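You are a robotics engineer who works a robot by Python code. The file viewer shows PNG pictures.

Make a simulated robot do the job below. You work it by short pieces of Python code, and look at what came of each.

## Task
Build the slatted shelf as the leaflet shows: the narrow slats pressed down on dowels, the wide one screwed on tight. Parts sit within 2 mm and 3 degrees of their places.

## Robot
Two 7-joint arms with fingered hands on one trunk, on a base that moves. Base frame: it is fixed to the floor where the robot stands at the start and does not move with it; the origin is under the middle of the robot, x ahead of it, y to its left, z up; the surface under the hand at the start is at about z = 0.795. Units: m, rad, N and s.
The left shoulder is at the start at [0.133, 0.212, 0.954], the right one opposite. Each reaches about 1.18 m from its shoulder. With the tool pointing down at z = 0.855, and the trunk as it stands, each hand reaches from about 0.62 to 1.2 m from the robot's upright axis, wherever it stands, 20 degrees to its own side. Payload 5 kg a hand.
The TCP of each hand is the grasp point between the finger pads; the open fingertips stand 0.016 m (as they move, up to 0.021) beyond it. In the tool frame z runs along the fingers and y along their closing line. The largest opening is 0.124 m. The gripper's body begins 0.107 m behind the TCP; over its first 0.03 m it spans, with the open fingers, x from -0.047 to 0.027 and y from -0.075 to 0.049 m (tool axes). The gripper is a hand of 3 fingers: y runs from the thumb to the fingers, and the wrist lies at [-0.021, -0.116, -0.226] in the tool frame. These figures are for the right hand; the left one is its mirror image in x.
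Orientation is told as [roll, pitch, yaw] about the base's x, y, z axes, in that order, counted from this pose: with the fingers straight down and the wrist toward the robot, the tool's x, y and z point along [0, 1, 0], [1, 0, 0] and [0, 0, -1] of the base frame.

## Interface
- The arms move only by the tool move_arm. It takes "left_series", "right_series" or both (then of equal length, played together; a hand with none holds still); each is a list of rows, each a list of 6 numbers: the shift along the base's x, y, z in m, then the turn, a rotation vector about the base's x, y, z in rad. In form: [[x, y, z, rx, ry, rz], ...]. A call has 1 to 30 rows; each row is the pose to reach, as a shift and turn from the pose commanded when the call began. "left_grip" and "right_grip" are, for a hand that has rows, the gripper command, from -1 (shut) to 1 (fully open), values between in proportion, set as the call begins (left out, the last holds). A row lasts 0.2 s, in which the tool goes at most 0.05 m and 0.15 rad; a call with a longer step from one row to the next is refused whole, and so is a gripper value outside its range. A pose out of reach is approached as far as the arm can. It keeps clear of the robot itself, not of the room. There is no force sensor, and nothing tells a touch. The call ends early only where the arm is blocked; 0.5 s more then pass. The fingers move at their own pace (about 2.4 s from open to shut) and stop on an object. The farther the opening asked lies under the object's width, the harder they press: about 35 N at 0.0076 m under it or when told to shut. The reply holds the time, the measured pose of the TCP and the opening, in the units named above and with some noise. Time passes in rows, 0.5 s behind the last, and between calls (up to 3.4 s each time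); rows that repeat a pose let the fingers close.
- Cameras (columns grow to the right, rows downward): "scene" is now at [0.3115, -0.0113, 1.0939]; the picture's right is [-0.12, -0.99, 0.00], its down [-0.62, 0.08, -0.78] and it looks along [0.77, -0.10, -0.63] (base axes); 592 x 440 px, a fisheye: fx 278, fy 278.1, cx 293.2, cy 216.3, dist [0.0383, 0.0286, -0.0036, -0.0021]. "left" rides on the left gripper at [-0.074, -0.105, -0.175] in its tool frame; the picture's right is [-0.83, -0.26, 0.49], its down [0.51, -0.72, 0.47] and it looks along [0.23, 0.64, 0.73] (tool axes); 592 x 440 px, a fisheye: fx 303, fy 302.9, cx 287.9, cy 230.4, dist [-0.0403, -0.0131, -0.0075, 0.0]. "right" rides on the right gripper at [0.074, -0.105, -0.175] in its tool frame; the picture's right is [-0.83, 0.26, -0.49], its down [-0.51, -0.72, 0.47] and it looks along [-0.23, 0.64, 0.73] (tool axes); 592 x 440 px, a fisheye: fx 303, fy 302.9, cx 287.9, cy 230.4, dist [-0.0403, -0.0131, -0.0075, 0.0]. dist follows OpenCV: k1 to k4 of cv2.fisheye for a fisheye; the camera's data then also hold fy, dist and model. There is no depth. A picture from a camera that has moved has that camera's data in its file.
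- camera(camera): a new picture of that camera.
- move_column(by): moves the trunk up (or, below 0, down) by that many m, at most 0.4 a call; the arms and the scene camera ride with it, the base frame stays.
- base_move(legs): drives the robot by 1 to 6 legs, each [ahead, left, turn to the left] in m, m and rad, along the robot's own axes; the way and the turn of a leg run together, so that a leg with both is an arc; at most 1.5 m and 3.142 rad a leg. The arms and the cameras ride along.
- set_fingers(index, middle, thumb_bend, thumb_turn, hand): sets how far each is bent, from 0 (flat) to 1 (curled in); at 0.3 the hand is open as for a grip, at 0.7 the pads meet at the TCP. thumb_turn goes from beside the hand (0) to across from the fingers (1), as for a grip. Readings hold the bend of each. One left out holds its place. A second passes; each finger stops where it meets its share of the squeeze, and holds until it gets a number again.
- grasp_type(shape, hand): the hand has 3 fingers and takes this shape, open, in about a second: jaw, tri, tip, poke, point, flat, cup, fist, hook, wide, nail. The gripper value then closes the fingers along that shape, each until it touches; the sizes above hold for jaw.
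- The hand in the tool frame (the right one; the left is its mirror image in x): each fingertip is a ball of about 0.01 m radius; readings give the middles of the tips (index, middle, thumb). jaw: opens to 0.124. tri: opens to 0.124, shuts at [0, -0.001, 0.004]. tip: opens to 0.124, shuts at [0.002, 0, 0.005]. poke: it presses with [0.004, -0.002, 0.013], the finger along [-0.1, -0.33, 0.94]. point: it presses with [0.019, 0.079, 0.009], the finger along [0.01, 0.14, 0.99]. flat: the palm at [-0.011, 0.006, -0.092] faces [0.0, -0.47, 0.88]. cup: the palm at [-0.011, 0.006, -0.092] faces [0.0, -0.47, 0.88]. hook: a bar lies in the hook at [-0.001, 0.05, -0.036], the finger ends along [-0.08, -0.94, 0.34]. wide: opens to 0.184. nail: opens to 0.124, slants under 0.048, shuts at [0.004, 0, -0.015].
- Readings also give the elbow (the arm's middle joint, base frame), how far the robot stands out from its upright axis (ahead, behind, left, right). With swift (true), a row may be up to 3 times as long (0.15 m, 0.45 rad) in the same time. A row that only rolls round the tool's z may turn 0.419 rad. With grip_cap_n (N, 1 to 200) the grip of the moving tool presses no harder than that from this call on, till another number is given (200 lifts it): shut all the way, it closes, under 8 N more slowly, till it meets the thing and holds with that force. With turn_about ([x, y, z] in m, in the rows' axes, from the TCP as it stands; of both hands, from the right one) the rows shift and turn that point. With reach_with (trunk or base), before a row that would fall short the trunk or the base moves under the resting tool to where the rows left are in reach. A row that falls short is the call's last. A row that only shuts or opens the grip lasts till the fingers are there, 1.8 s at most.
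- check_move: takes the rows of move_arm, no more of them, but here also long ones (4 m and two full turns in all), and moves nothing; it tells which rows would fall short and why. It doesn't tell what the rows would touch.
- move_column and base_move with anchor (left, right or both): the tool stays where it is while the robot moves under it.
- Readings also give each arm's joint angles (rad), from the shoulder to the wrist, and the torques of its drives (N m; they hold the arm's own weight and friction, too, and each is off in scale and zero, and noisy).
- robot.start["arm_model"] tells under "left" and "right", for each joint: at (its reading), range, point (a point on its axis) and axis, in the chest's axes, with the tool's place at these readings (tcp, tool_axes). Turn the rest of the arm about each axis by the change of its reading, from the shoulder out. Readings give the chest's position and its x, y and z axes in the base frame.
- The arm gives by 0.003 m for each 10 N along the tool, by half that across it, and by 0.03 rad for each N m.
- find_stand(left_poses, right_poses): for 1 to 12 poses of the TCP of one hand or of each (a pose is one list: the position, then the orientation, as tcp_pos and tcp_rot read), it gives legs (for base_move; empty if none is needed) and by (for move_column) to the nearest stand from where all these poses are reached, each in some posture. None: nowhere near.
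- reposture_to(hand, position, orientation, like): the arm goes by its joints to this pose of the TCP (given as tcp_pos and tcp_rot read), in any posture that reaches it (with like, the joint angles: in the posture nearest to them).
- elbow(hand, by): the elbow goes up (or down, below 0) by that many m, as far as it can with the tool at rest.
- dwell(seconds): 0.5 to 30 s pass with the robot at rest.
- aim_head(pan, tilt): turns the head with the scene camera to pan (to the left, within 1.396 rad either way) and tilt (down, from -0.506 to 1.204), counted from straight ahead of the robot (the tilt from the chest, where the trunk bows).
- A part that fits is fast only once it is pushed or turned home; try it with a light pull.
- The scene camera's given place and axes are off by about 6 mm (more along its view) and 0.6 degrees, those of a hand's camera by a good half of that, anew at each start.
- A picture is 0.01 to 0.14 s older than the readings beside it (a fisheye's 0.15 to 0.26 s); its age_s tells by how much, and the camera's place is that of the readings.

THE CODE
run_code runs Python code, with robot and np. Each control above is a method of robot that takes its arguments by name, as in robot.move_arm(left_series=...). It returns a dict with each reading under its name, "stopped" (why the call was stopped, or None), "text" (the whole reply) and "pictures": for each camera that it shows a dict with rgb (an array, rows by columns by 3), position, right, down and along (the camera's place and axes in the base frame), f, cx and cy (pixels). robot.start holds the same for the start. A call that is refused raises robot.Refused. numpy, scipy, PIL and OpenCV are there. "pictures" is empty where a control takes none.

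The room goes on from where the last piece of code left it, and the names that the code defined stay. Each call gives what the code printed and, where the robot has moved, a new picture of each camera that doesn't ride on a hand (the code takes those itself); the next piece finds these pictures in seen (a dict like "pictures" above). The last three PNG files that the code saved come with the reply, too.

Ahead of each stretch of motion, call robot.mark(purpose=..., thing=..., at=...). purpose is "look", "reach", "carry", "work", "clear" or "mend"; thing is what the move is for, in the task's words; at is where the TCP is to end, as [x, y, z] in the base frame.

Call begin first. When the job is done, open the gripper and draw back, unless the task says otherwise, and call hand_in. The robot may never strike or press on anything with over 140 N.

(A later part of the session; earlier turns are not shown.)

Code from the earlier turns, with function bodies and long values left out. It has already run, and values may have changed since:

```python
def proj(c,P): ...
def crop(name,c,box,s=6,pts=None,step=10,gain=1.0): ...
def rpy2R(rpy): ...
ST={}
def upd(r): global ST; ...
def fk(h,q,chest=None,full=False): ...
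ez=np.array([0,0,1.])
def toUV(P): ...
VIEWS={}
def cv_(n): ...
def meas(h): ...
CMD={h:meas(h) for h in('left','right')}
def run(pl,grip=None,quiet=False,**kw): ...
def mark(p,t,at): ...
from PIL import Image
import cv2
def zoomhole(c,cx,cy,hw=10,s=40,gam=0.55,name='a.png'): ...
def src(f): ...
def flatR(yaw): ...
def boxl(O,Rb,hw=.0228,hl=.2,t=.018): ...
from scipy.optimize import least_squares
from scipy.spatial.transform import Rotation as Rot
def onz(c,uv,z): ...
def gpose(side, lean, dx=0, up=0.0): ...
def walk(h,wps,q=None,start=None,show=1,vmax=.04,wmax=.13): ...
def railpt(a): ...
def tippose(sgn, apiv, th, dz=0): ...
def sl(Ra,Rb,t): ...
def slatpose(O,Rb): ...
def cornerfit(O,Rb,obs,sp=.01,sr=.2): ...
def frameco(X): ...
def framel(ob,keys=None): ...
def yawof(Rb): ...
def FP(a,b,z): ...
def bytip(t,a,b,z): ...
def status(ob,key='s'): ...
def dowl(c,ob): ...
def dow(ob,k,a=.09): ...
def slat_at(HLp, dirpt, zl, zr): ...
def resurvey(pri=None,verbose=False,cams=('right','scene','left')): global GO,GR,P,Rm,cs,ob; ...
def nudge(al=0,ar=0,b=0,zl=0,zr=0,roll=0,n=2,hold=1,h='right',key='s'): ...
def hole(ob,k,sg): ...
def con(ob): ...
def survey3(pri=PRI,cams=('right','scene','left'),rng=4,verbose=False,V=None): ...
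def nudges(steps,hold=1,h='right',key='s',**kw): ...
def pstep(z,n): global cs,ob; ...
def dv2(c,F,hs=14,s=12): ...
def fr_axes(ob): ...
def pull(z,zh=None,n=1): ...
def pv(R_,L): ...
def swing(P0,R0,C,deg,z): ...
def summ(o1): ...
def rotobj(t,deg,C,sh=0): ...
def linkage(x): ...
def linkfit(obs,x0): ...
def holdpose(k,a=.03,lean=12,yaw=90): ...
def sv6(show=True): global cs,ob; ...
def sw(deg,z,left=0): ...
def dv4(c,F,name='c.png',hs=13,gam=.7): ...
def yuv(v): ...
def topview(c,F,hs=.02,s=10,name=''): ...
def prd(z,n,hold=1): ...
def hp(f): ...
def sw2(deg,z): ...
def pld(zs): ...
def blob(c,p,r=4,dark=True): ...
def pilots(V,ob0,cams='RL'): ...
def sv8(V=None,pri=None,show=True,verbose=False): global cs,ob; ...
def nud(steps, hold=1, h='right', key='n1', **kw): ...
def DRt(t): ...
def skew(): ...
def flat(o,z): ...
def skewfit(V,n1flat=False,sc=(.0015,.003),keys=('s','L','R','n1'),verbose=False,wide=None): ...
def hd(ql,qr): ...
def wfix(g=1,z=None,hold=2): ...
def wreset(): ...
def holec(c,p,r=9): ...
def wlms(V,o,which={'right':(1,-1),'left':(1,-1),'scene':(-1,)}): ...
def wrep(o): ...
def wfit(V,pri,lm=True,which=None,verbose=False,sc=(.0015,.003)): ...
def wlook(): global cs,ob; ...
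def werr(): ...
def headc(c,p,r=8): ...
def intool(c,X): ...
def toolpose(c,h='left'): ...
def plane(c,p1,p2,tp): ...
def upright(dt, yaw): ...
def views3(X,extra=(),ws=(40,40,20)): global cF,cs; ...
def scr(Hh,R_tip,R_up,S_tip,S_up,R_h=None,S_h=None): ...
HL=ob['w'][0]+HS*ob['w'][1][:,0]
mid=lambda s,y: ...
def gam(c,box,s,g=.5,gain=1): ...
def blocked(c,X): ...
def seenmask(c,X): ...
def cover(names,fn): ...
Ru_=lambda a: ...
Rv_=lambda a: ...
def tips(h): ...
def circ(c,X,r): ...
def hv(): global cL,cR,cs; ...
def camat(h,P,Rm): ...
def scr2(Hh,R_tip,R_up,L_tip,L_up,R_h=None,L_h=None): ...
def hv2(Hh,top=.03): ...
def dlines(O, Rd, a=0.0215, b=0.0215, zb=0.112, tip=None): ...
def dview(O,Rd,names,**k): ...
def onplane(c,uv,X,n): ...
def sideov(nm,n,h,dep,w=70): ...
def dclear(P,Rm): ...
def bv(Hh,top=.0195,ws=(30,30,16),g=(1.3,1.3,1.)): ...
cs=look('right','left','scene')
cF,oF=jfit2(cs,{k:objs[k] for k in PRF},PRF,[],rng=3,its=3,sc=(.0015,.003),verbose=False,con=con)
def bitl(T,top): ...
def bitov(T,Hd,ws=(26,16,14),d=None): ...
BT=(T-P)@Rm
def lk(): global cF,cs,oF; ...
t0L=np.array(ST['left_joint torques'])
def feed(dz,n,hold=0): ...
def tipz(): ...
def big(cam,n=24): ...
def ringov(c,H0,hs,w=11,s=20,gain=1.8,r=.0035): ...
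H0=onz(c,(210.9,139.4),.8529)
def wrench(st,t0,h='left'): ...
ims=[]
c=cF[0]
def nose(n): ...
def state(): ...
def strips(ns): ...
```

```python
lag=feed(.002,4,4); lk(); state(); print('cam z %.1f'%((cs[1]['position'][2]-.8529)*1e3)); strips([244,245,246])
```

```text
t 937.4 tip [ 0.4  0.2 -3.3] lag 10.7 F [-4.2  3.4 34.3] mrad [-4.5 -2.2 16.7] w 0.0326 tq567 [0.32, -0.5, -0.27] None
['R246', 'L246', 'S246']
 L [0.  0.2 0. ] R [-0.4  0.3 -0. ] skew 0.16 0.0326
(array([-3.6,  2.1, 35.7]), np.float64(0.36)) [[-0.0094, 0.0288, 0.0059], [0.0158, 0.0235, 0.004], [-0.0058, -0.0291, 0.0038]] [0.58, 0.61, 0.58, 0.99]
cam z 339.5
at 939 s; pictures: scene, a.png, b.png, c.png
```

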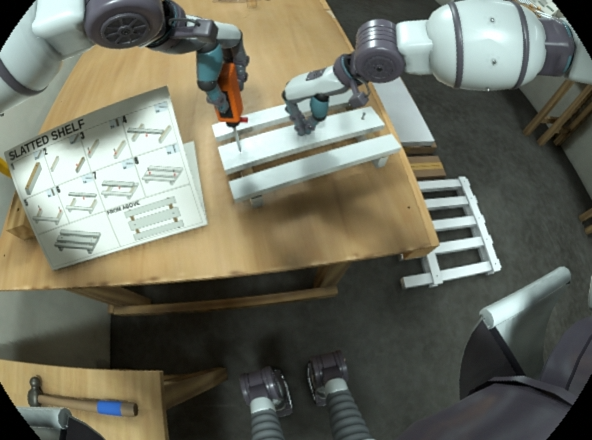

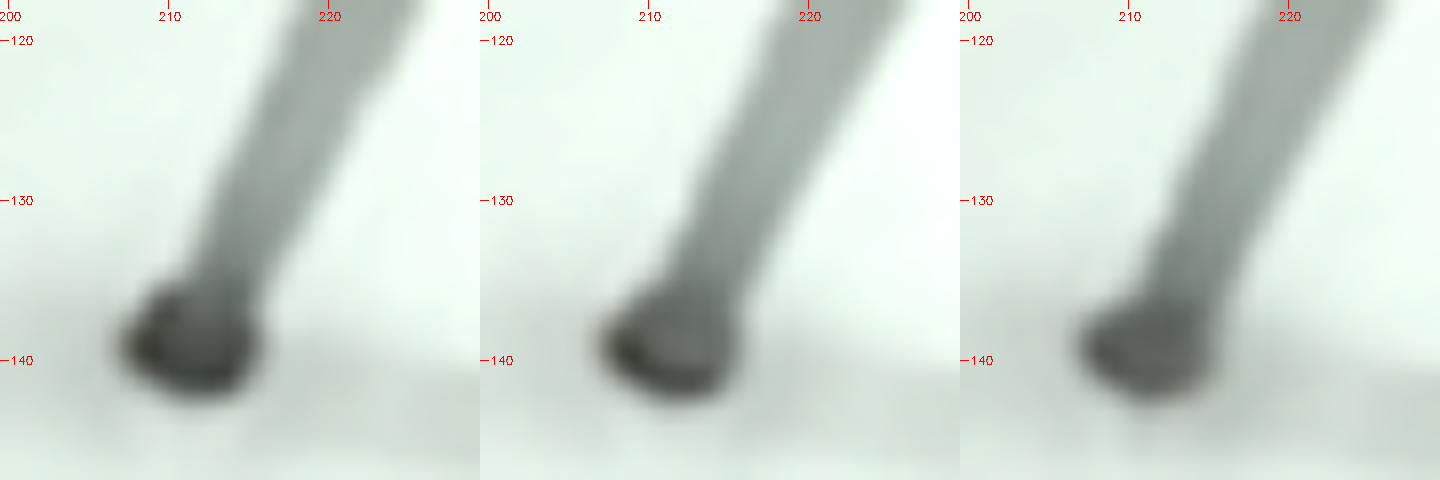

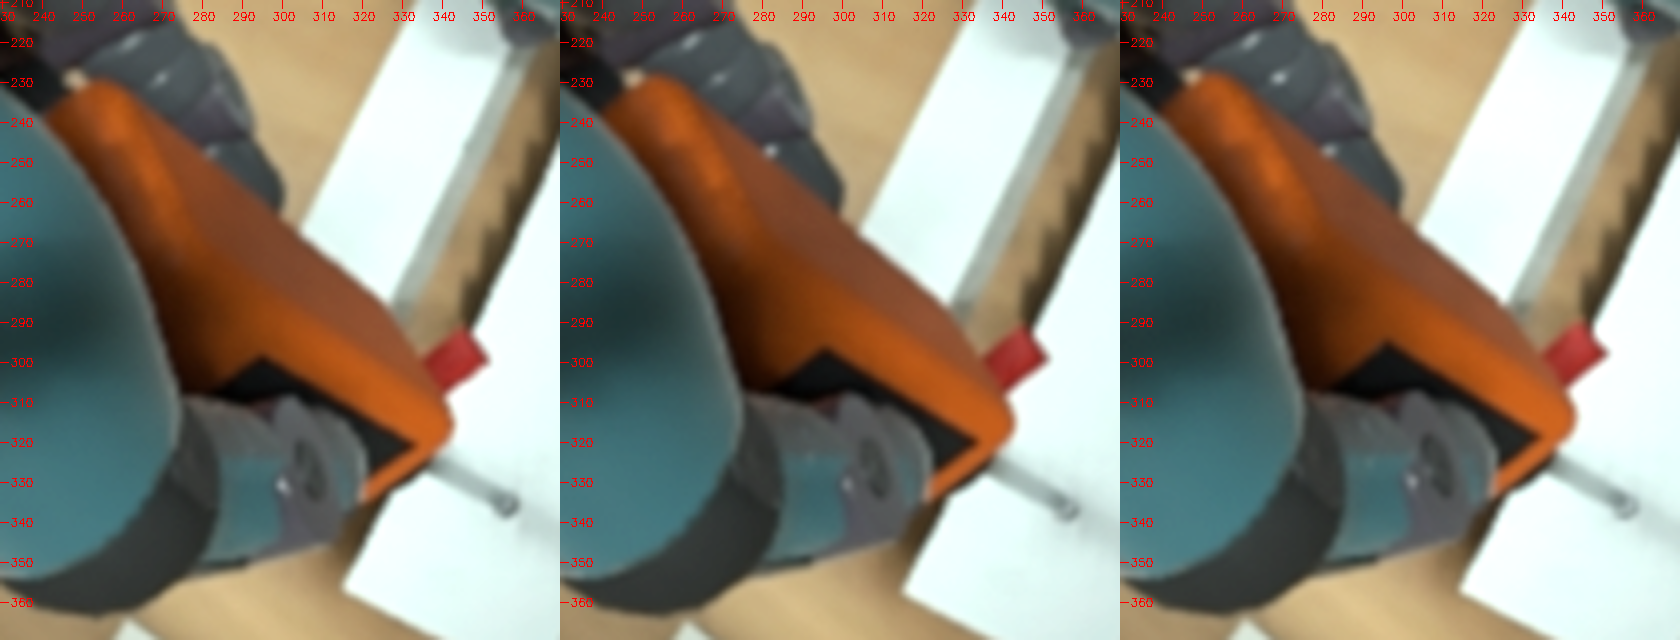

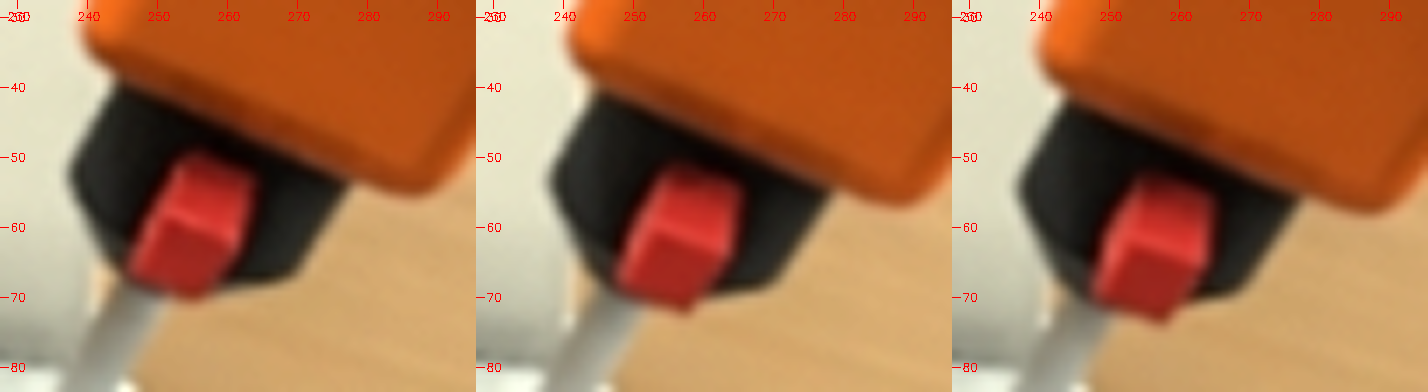

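```python
lag=feed(.002,4,4); lk(); state(); print('cam z %.1f'%((cs[1]['position'][2]-.8529)*1e3)); strips([245,246,247])
```

```text
t 940.2 tip [-0.5 -0.2 -4.8] lag 11.2 F [-4.4  3.5 35.5] mrad [-5.9 -4.8 18.7] w 0.0328 tq567 [0.36, -0.45, -0.4] None
['R247', 'L247', 'S247']
 L [-0.   0.3  0. ] R [-0.4  0.3 -0. ] skew 0.10 0.0328
(array([-3.9,  2.3, 37.2]), np.float64(0.52)) [[-0.0094, 0.0288, 0.0059], [0.0158, 0.0235, 0.004], [-0.0071, -0.0293, 0.0035]] [0.58, 0.62, 0.58, 0.98]
cam z 337.4
at 942 s; pictures: scene, a.png, b.png, c.png
```

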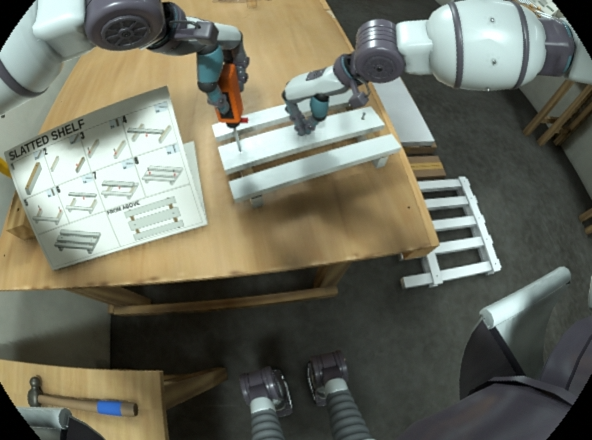

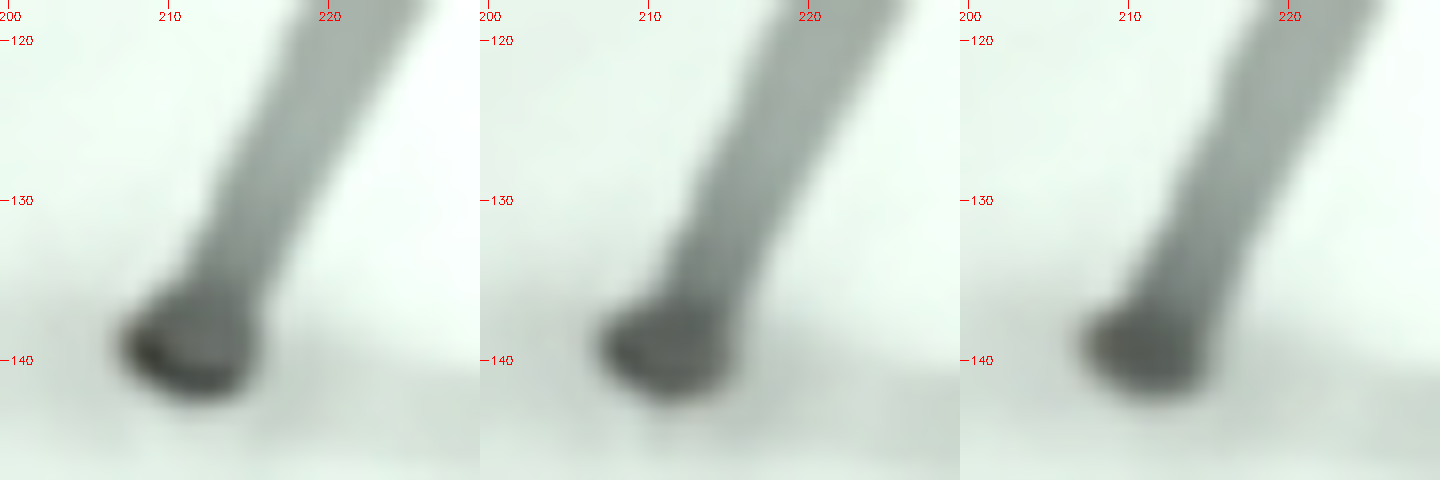

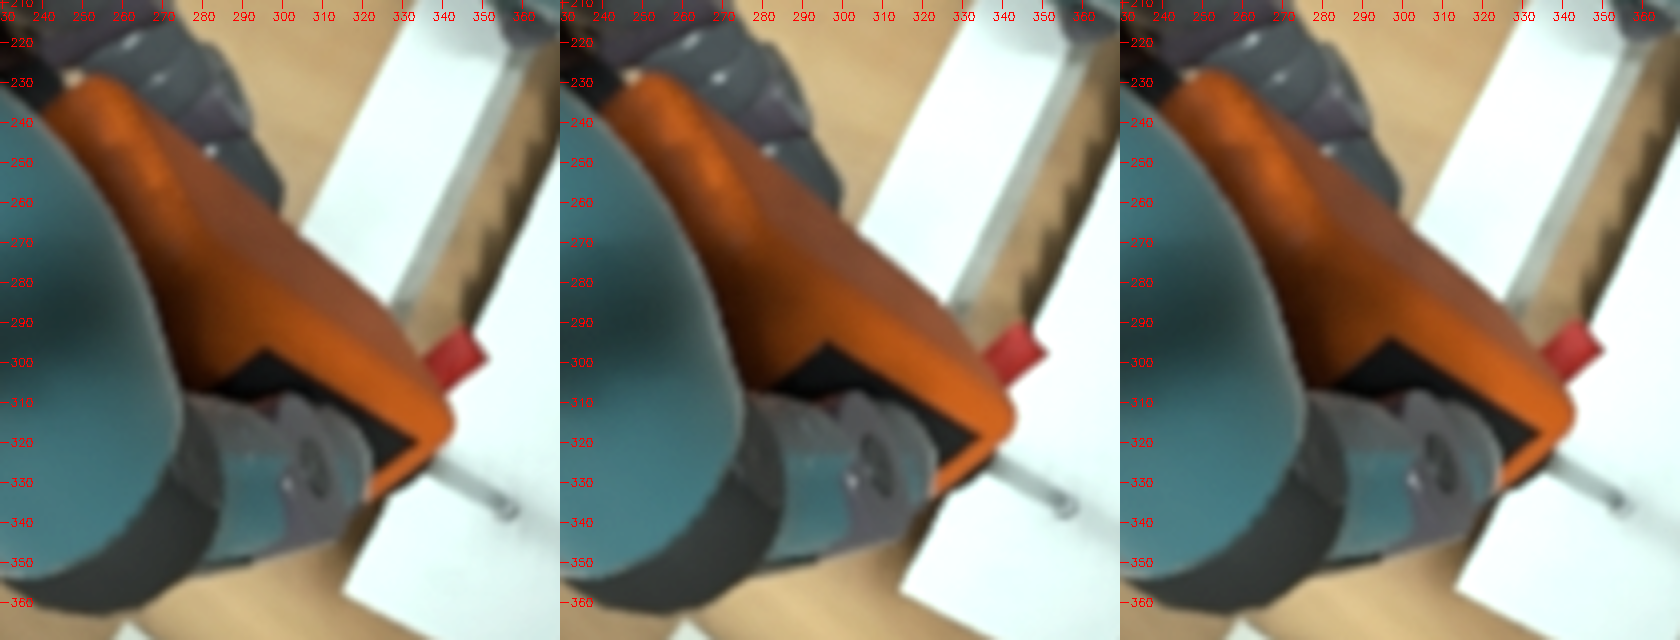

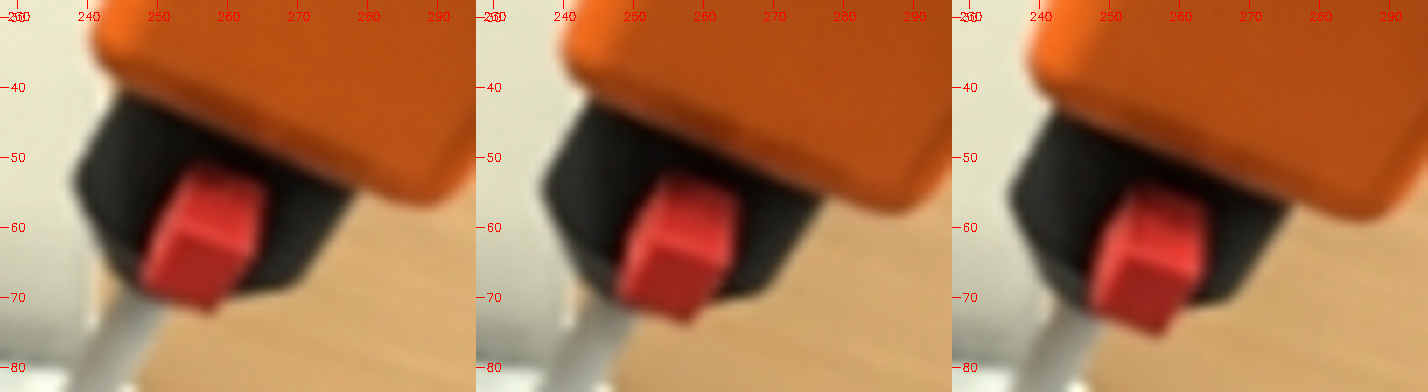

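```python
def nosez(c,H,off=(-.004,-.007,-.010,-.013)):
    # height of the orange body's lower edge, as the right camera sees it, on the body's side nearest to that camera
    im=c['rgb'].astype(np.float32); v=im[...,0]-im[...,2]
    zs=np.arange(.07,.15,.00005); s=np.cross(ez,H-c['position']); s/=np.linalg.norm(s); out=[]
    g=im[...,1]
    for o in off:
        p=proj(c,H+zs[:,None]*ez+s*o); w=cv2.remap(g,p[:,0:1].astype(np.float32),p[:,1:2].astype(np.float32),cv2.INTER_LINEAR)[:,0]
        i=np.argmax(w<50); out.append(zs[i]*1e3)
    return np.round(out,1)
for n in range(241,248): print(n,nosez(dict(cF[0],rgb=VIEWS['R%d'%n]['rgb']),HL,(-.007,-.009,-.011,.010,.012)),'cam z %.1f'%((VIEWS['L%d'%n]['position'][2]-.8529)*1e3))
c=cF[0]; Image.fromarray(ringov(c,H0,[None,0.,-.001],gain=1.8)).save('a.png')
crop('b.png',cs[2],(215,105,255,160),16,gain=1.0);
```

```text
241 [ 95.5  97.5  99.3  98.7 100.5] cam z 351.3
242 [88.3 90.3 92.  92.1 94.1] cam z 344.4
243 [87.9 89.9 91.7 91.6 93.5] cam z 344.3
244 [87.5 89.5 91.  89.3 90.9] cam z 343.5
245 [84.7 87.9 89.8 89.5 91.4] cam z 340.9
246 [83.2 86.5 88.7 87.9 89.7] cam z 339.5
247 [81.5 85.3 87.8 86.1 87.8] cam z 337.4
at 942 s; pictures: a.png, b.png
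```

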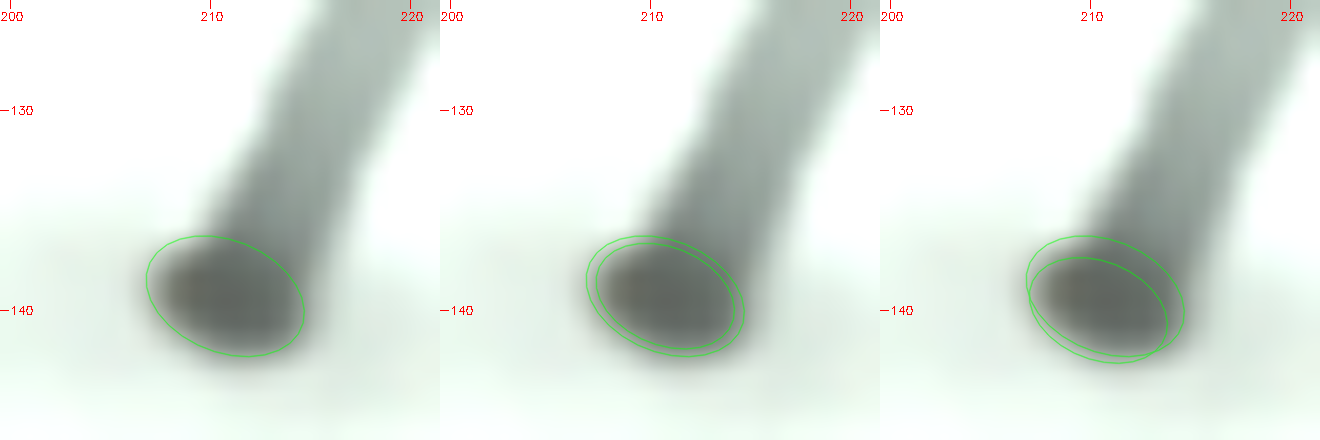

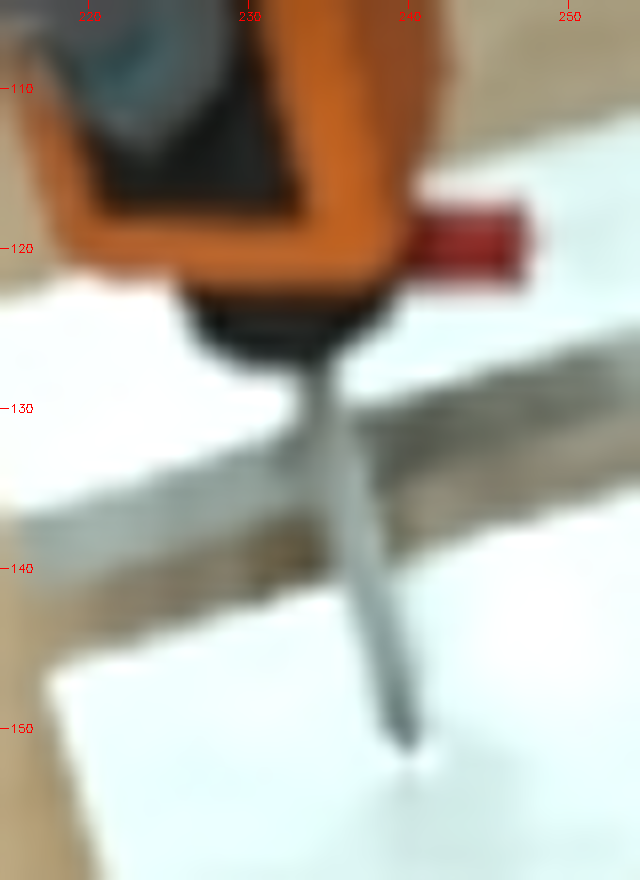

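```python
def step(dz,n=4,hold=4):
    feed(dz,n,hold); lk(); state(); k=int(cs[0]['name'][1:])
    for j in(k-1,k): print(j,nosez(dict(cF[0],rgb=VIEWS['R%d'%j]['rgb']),HL,(-.007,-.009,-.011,.010,.012)),'cam z %.1f'%((VIEWS['L%d'%j]['position'][2]-.8529)*1e3))
    strips([k-2,k-1,k])
step(.002)
```

```text
t 943.3 tip [-1.  -0.3 -6.6] lag 11.4 F [-4.   2.8 36.2] mrad [-5.  -5.3 20.7] w 0.0328 tq567 [0.46, -0.69, -0.5] None
['R248', 'L248', 'S248']
 L [-0.1  0.3  0. ] R [-0.4  0.3 -0. ] skew 0.07 0.0328
(array([-3.7,  1.8, 37.8]), np.float64(0.55)) [[-0.0094, 0.0288, 0.0059], [0.016, 0.0223, 0.0035], [-0.0104, -0.0293, 0.0031]] [0.57, 0.63, 0.58, 0.97]
247 [81.6 85.9 88.1 86.  87.8] cam z 337.4
248 [79.9 80.3 80.8 84.7 86.2] cam z 336.6
at 943 s; pictures: scene, a.png, b.png, c.png
```

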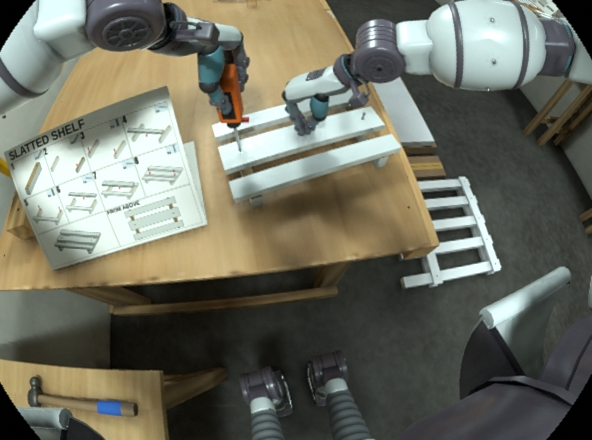

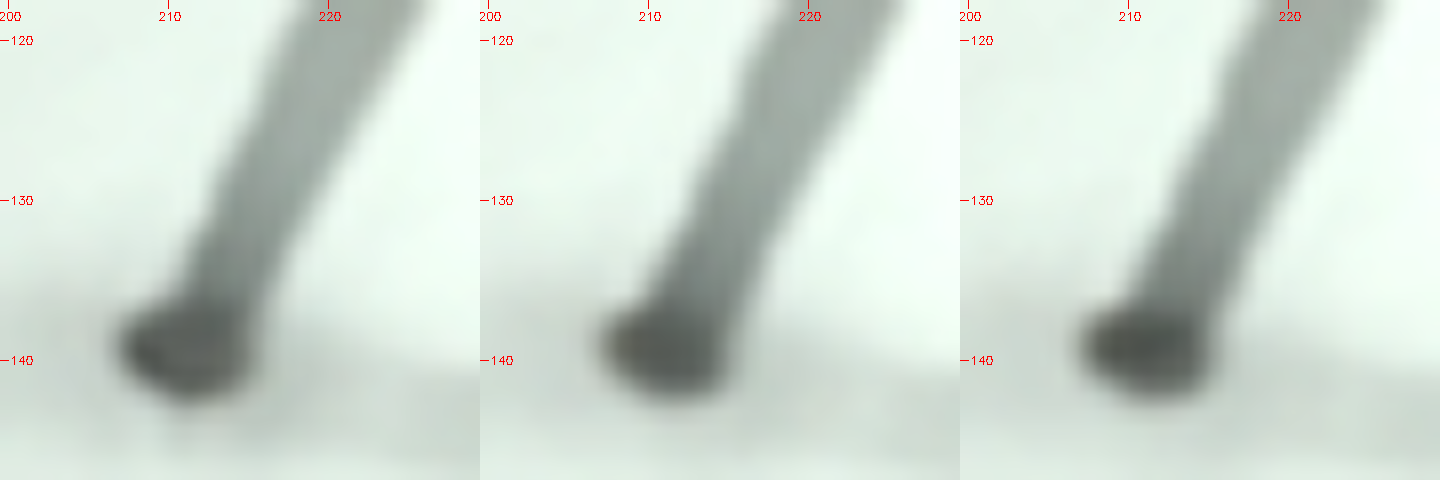

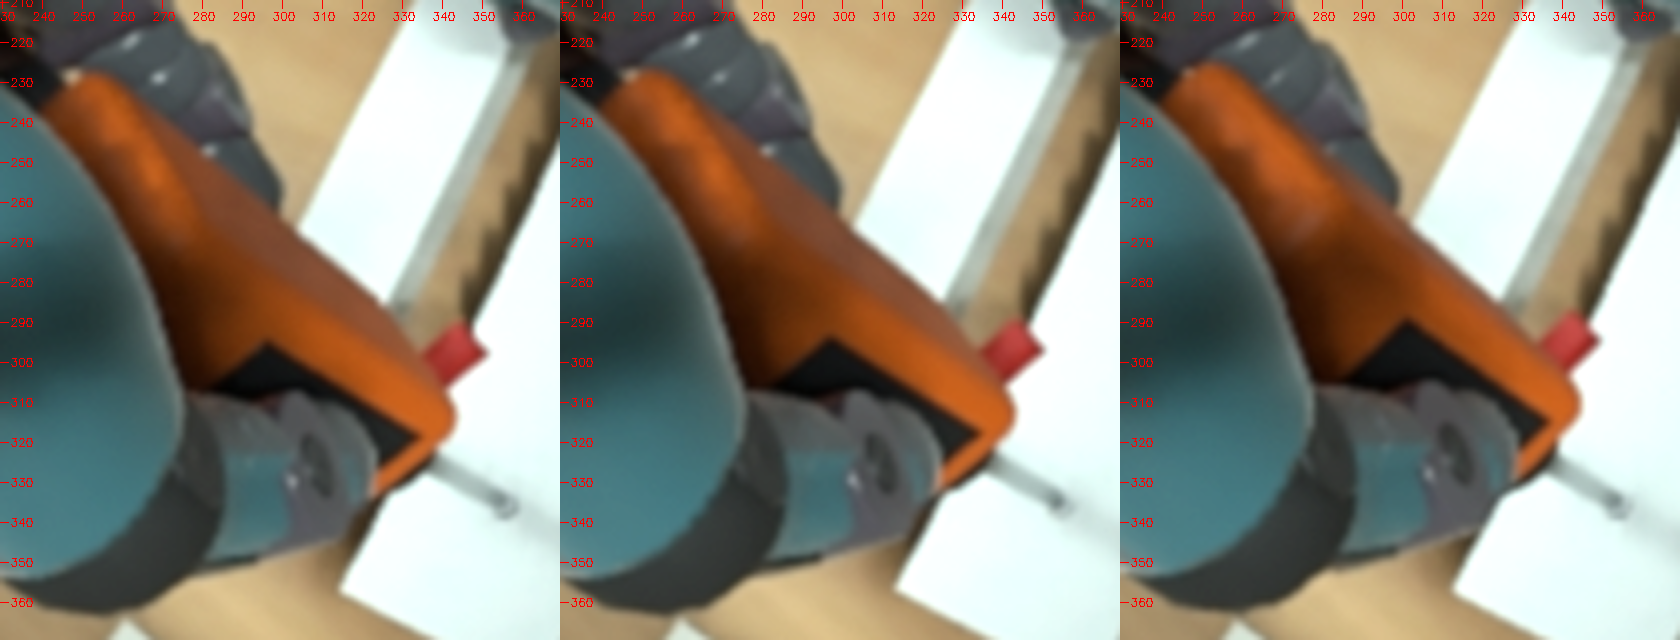

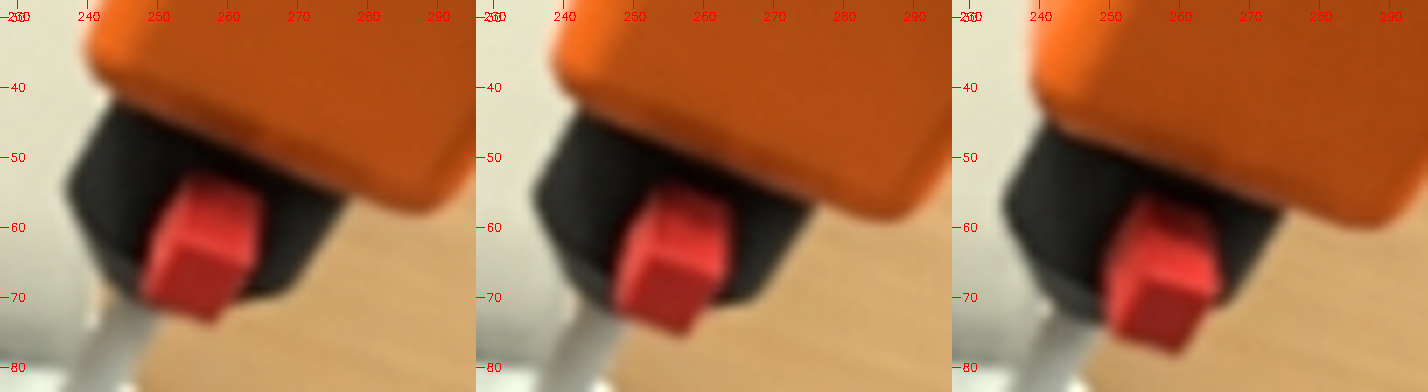

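```python
a0=big('right'); l0=big('left',12)
r=upd(robot.dwell(seconds=1.0)); print(ST['clock'],wrench(ST,t0L),ST['left_fingertips'],np.round(np.rad2deg(ST['left_tcp_rot']),2),(meas('left')[0][2]-CMD['left'][0][2])*1e3)
a1=big('right'); l1=big('left',12)
def dif(a,b,box,s):
    A=a['rgb'].astype(float); B=b['rgb'].astype(float); B=B*A[box[1]:box[3],box[0]:box[2]].mean()/B[box[1]:box[3],box[0]:box[2]].mean()
    d=dict(a); d['rgb']=np.clip(128+5*(B-A),0,255).astype(np.uint8)
    return np.hstack([crop(None,a,box,s,gain=1.6),crop(None,b,box,s,gain=1.6),crop(None,d,box,s)])
Image.fromarray(dif(a0,a1,(200,118,230,148),16)).save('a.png'); Image.fromarray(dif(a0,a1,(228,28,296,84),7)).save('b.png')
```

```text
944.3 (array([-3.7,  1.6, 36.8]), np.float64(0.54)) [[-0.0094, 0.0288, 0.0059], [0.016, 0.0223, 0.0035], [-0.0104, -0.0293, 0.0031]] [ -0.11  -0.4  -48.82] 11.099999999999888
at 945 s; pictures: scene, a.png, b.png
```

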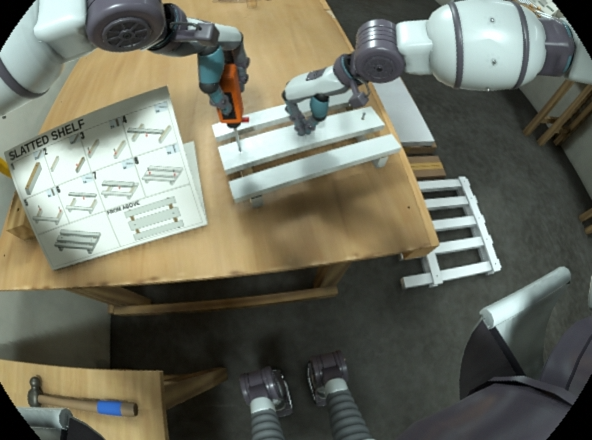

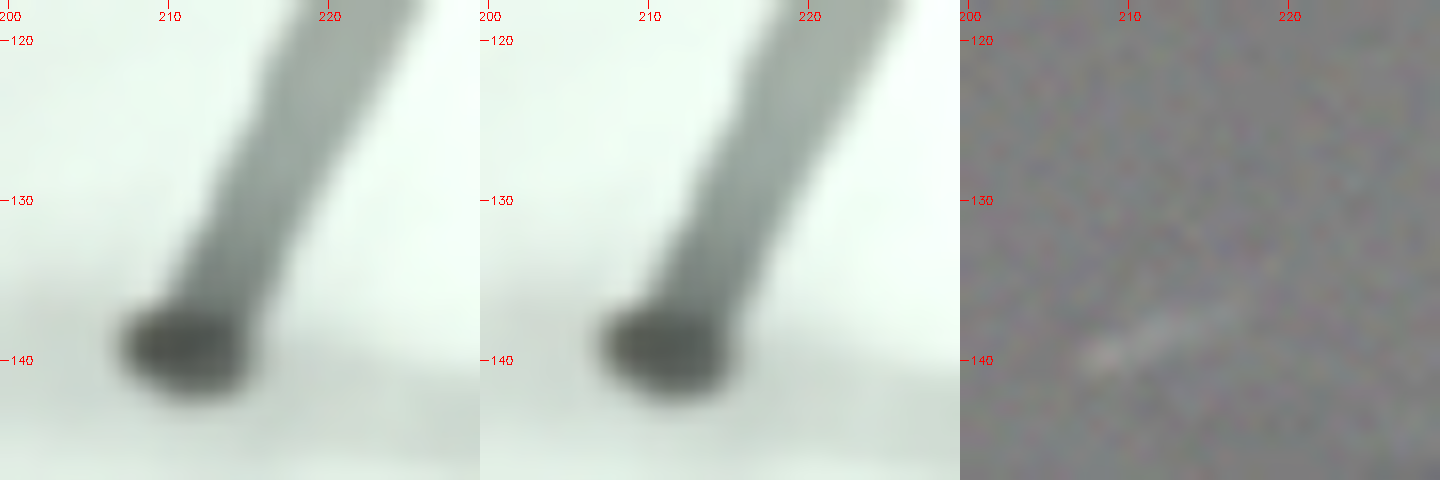

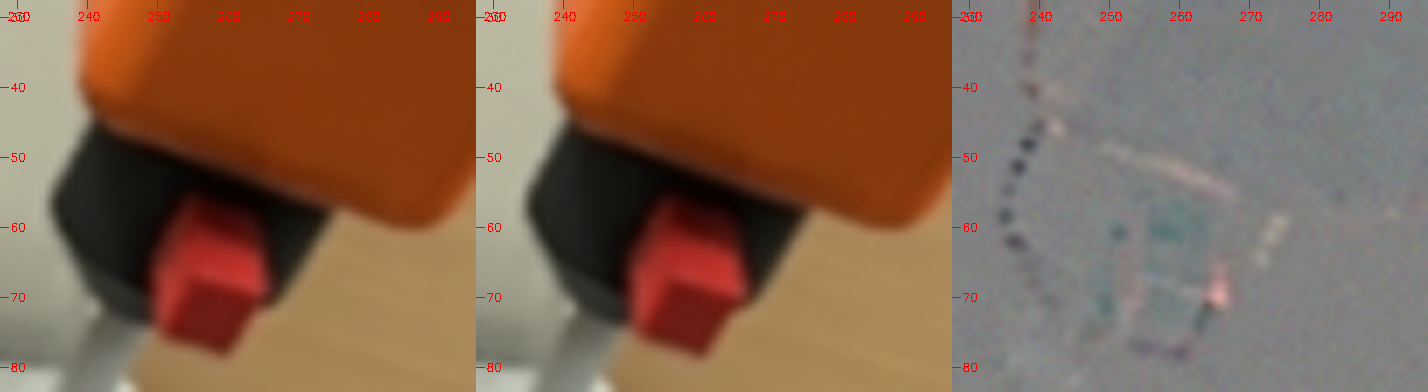

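```python
def dfit(n,pads,reds,tip):
    c=cv_(n); st=c['st']; P=np.array(st['left_tcp_pos']); Rm=rpy2R(st['left_tcp_rot'])
    # driver frame in the tool: x across the plain faces, y across the pads, z down; origin on the axis at the top
    M=np.array([[-.012,-.0195,.0315],[-.012,-.0195,.0935],[-.0305,.005,.113],[-.0305,-.005,.123],[0,0,.2195]])
    obs=np.array(pads+reds+[tip])
    def f(x):
        Q=Rot.from_rotvec(x[3:]).as_matrix(); X=x[:3]+M@Q.T
        return np.r_[(proj(c,P+X@Rm.T)-obs).ravel(),(x[2]+.052)*150]
    s=least_squares(f,[0,0,-.05,0,0,0]); x=s.x; Q=Rot.from_rotvec(x[3:]).as_matrix()
    ft=(np.array(st['left_fingertips'])-x[:3])@Q
    print(n,'top',np.round(x[:3]*1e3,1),'rot deg',np.round(np.rad2deg(x[3:]),1),'res',np.round(np.abs(s.fun).max(),1),'tips in driver',np.round(ft*1e3,1).tolist()); return x
dfit('L232',[(290.5,303.5),(328.5,326)],[(347,297.6),(352,306.3)],(354,337.3))
dfit('L237',[(291.5,304.3),(331,325.6)],[(349,296.5),(354,305.6)],(356,335.8))
dfit('L248',[(301.8,289.5),(337.5,314.8)],[(342.6,287.3),(349.5,294.6)],(353.6,335.6))
crop('a.png',VIEWS['L248'],(230,210,370,370),6,gain=1.5);crop('b.png',VIEWS['S248'],(200,55,265,135),12,gain=1.3);crop('c.png',VIEWS['R248'],(220,0,400,100),6,gain=1.8);
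```

```text
L232 top [  3.   -0.6 -49.7] rot deg [ 0.2 -0.2 -1.5] res 2.2 tips in driver [[-11.3, 27.6, 54.4], [12.5, 28.7, 53.7], [-2.6, -27.3, 51.8]]
L237 top [  2.2  -2.6 -51. ] rot deg [-0.4 -0.9 -1.7] res 1.9 tips in driver [[-11.6, 28.0, 56.5], [13.3, 30.2, 56.0], [-1.8, -26.8, 56.0]]
L248 top [ -1.7  -1.9 -53.2] rot deg [ -1.    0.7 -21.3] res 2.0 tips in driver [[-18.9, 24.6, 59.4], [7.2, 27.9, 57.3], [1.4, -29.8, 55.7]]
at 945 s; pictures: a.png, b.png, c.png
```

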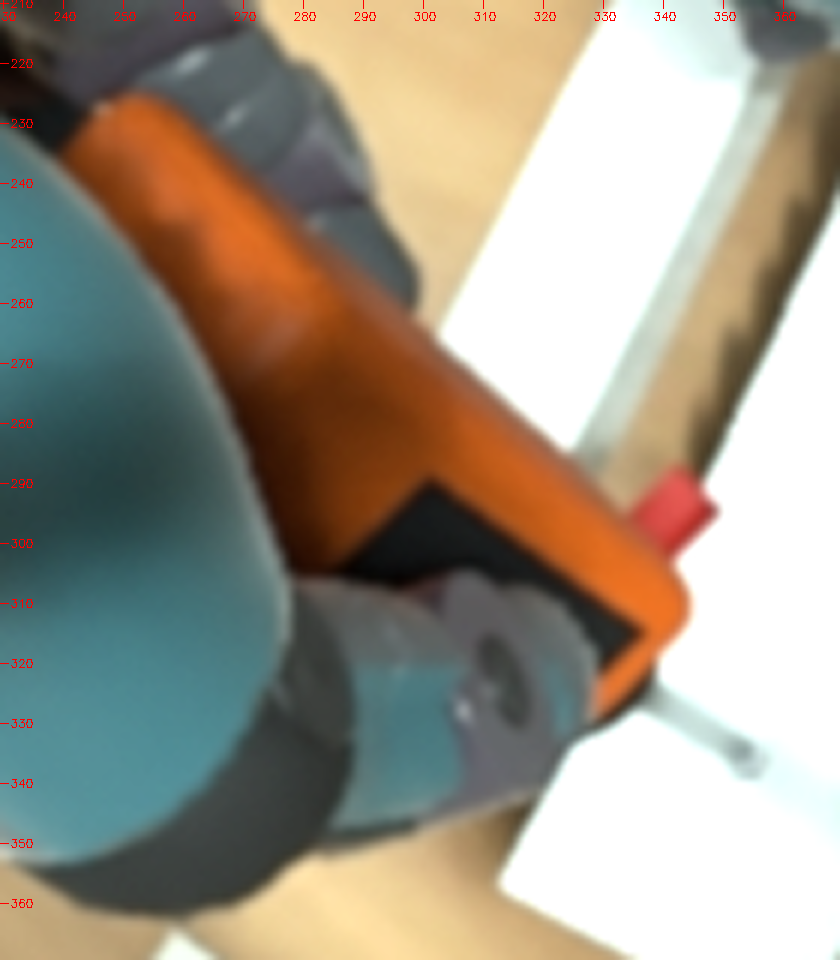

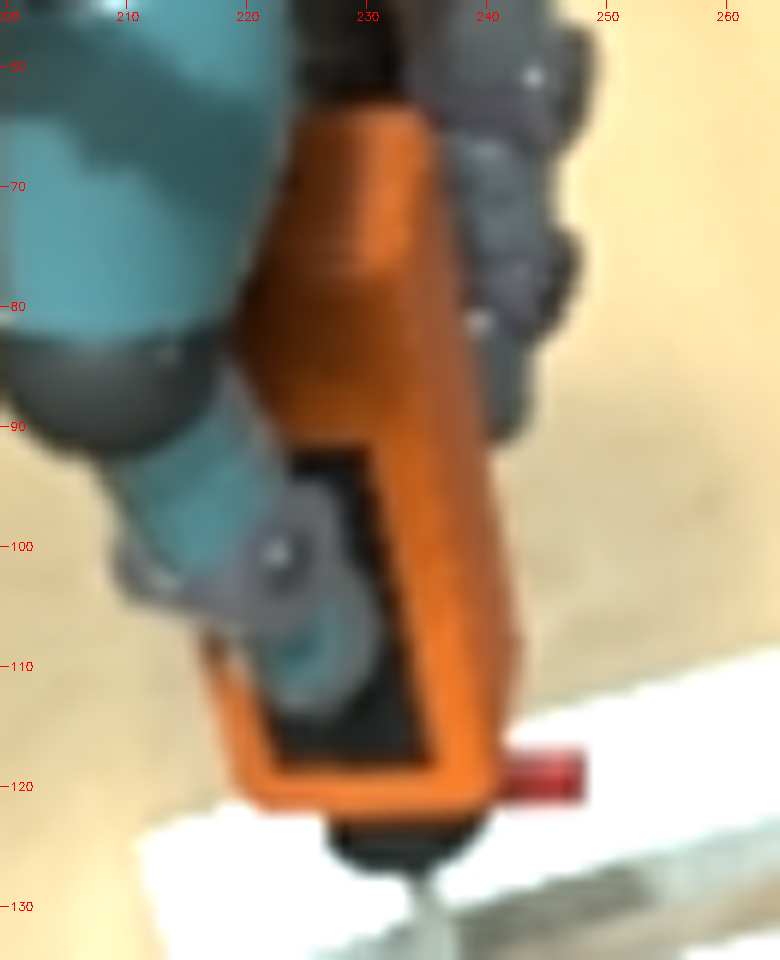

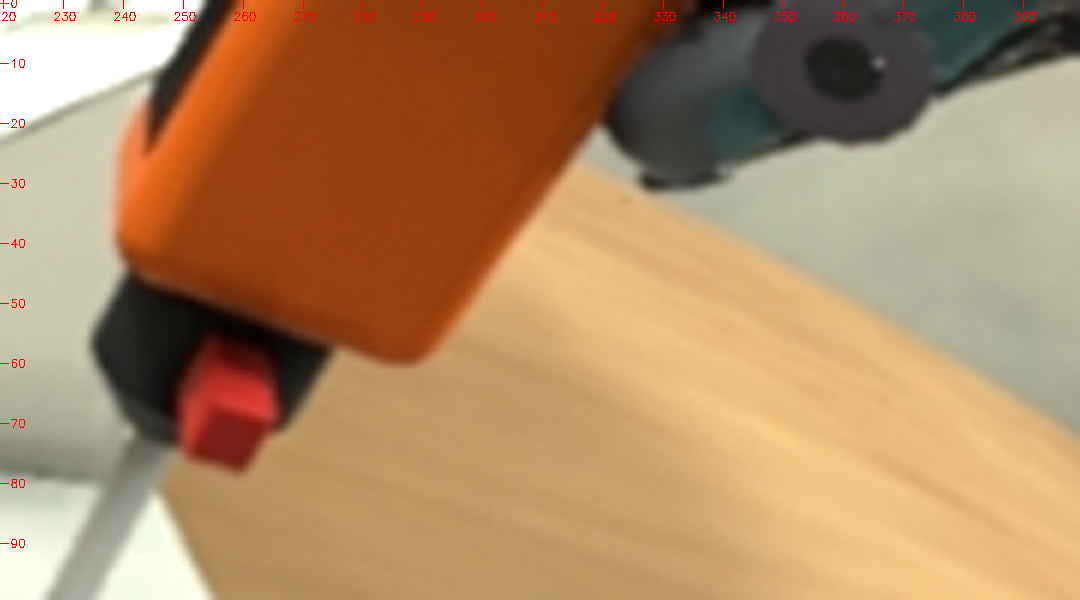

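```python
CEND_L=CMD['left']; P0,R0=CMD['left']; mark('clear','left screw',P0+ez*.04)
run({'left':[(P0+ez*z,R0) for z in(.003,.007,.012,.02,.031,.04,.042,.042,.042)]}); print(ST['left_fingertips'],ST['left_bend'])
lk(); cR=dict(cF[0],rgb=big('right')['rgb']); cLl=dict(cF[1],rgb=big('left')['rgb'])
Image.fromarray(np.vstack([ringov(cR,H0,[None,0.,-.001],gain=1.5,w=9,s=24),np.hstack([crop(None,dict(cR,rgb=im),(202,127,220,145),24,gain=1.5) for im in(VIEWS['R246']['rgb'],VIEWS['R248']['rgb'],cR['rgb'])])])).save('a.png')
m=proj(cLl,HL[None])[0].round().astype(int); crop('b.png',cLl,(m[0]-14,m[1]-14,m[0]+14,m[1]+14),30)
crop('c.png',cs[1],(230,210,390,370),6,gain=1.3);
```

```text
left t 947.0 uv [0.8121 0.0682 1.047 ] rpy [ -0.11  -0.23 -49.85] err mm [0.7 1.3 1. ] mrad [-3.6 -2.6  2.7] w 0.0324 
   q [ 2.346  0.757 -1.707  2.213  1.22  -1.08   0.983] elbow uv [0.5727 0.5588 1.2998] tq [49.99 -2.76 27.83 -3.67 -0.94  1.34  0.35]
[[-0.0079, 0.0288, 0.0047], [0.0158, 0.0242, 0.0022], [-0.008, -0.0282, 0.003]] [0.57, 0.62, 0.58, 0.98]
['R249', 'L249', 'S249']
 L [-0.1  0.3  0. ] R [-0.4  0.3 -0. ] skew 0.10 0.0324
at 947 s; pictures: scene, a.png, b.png, c.png
```

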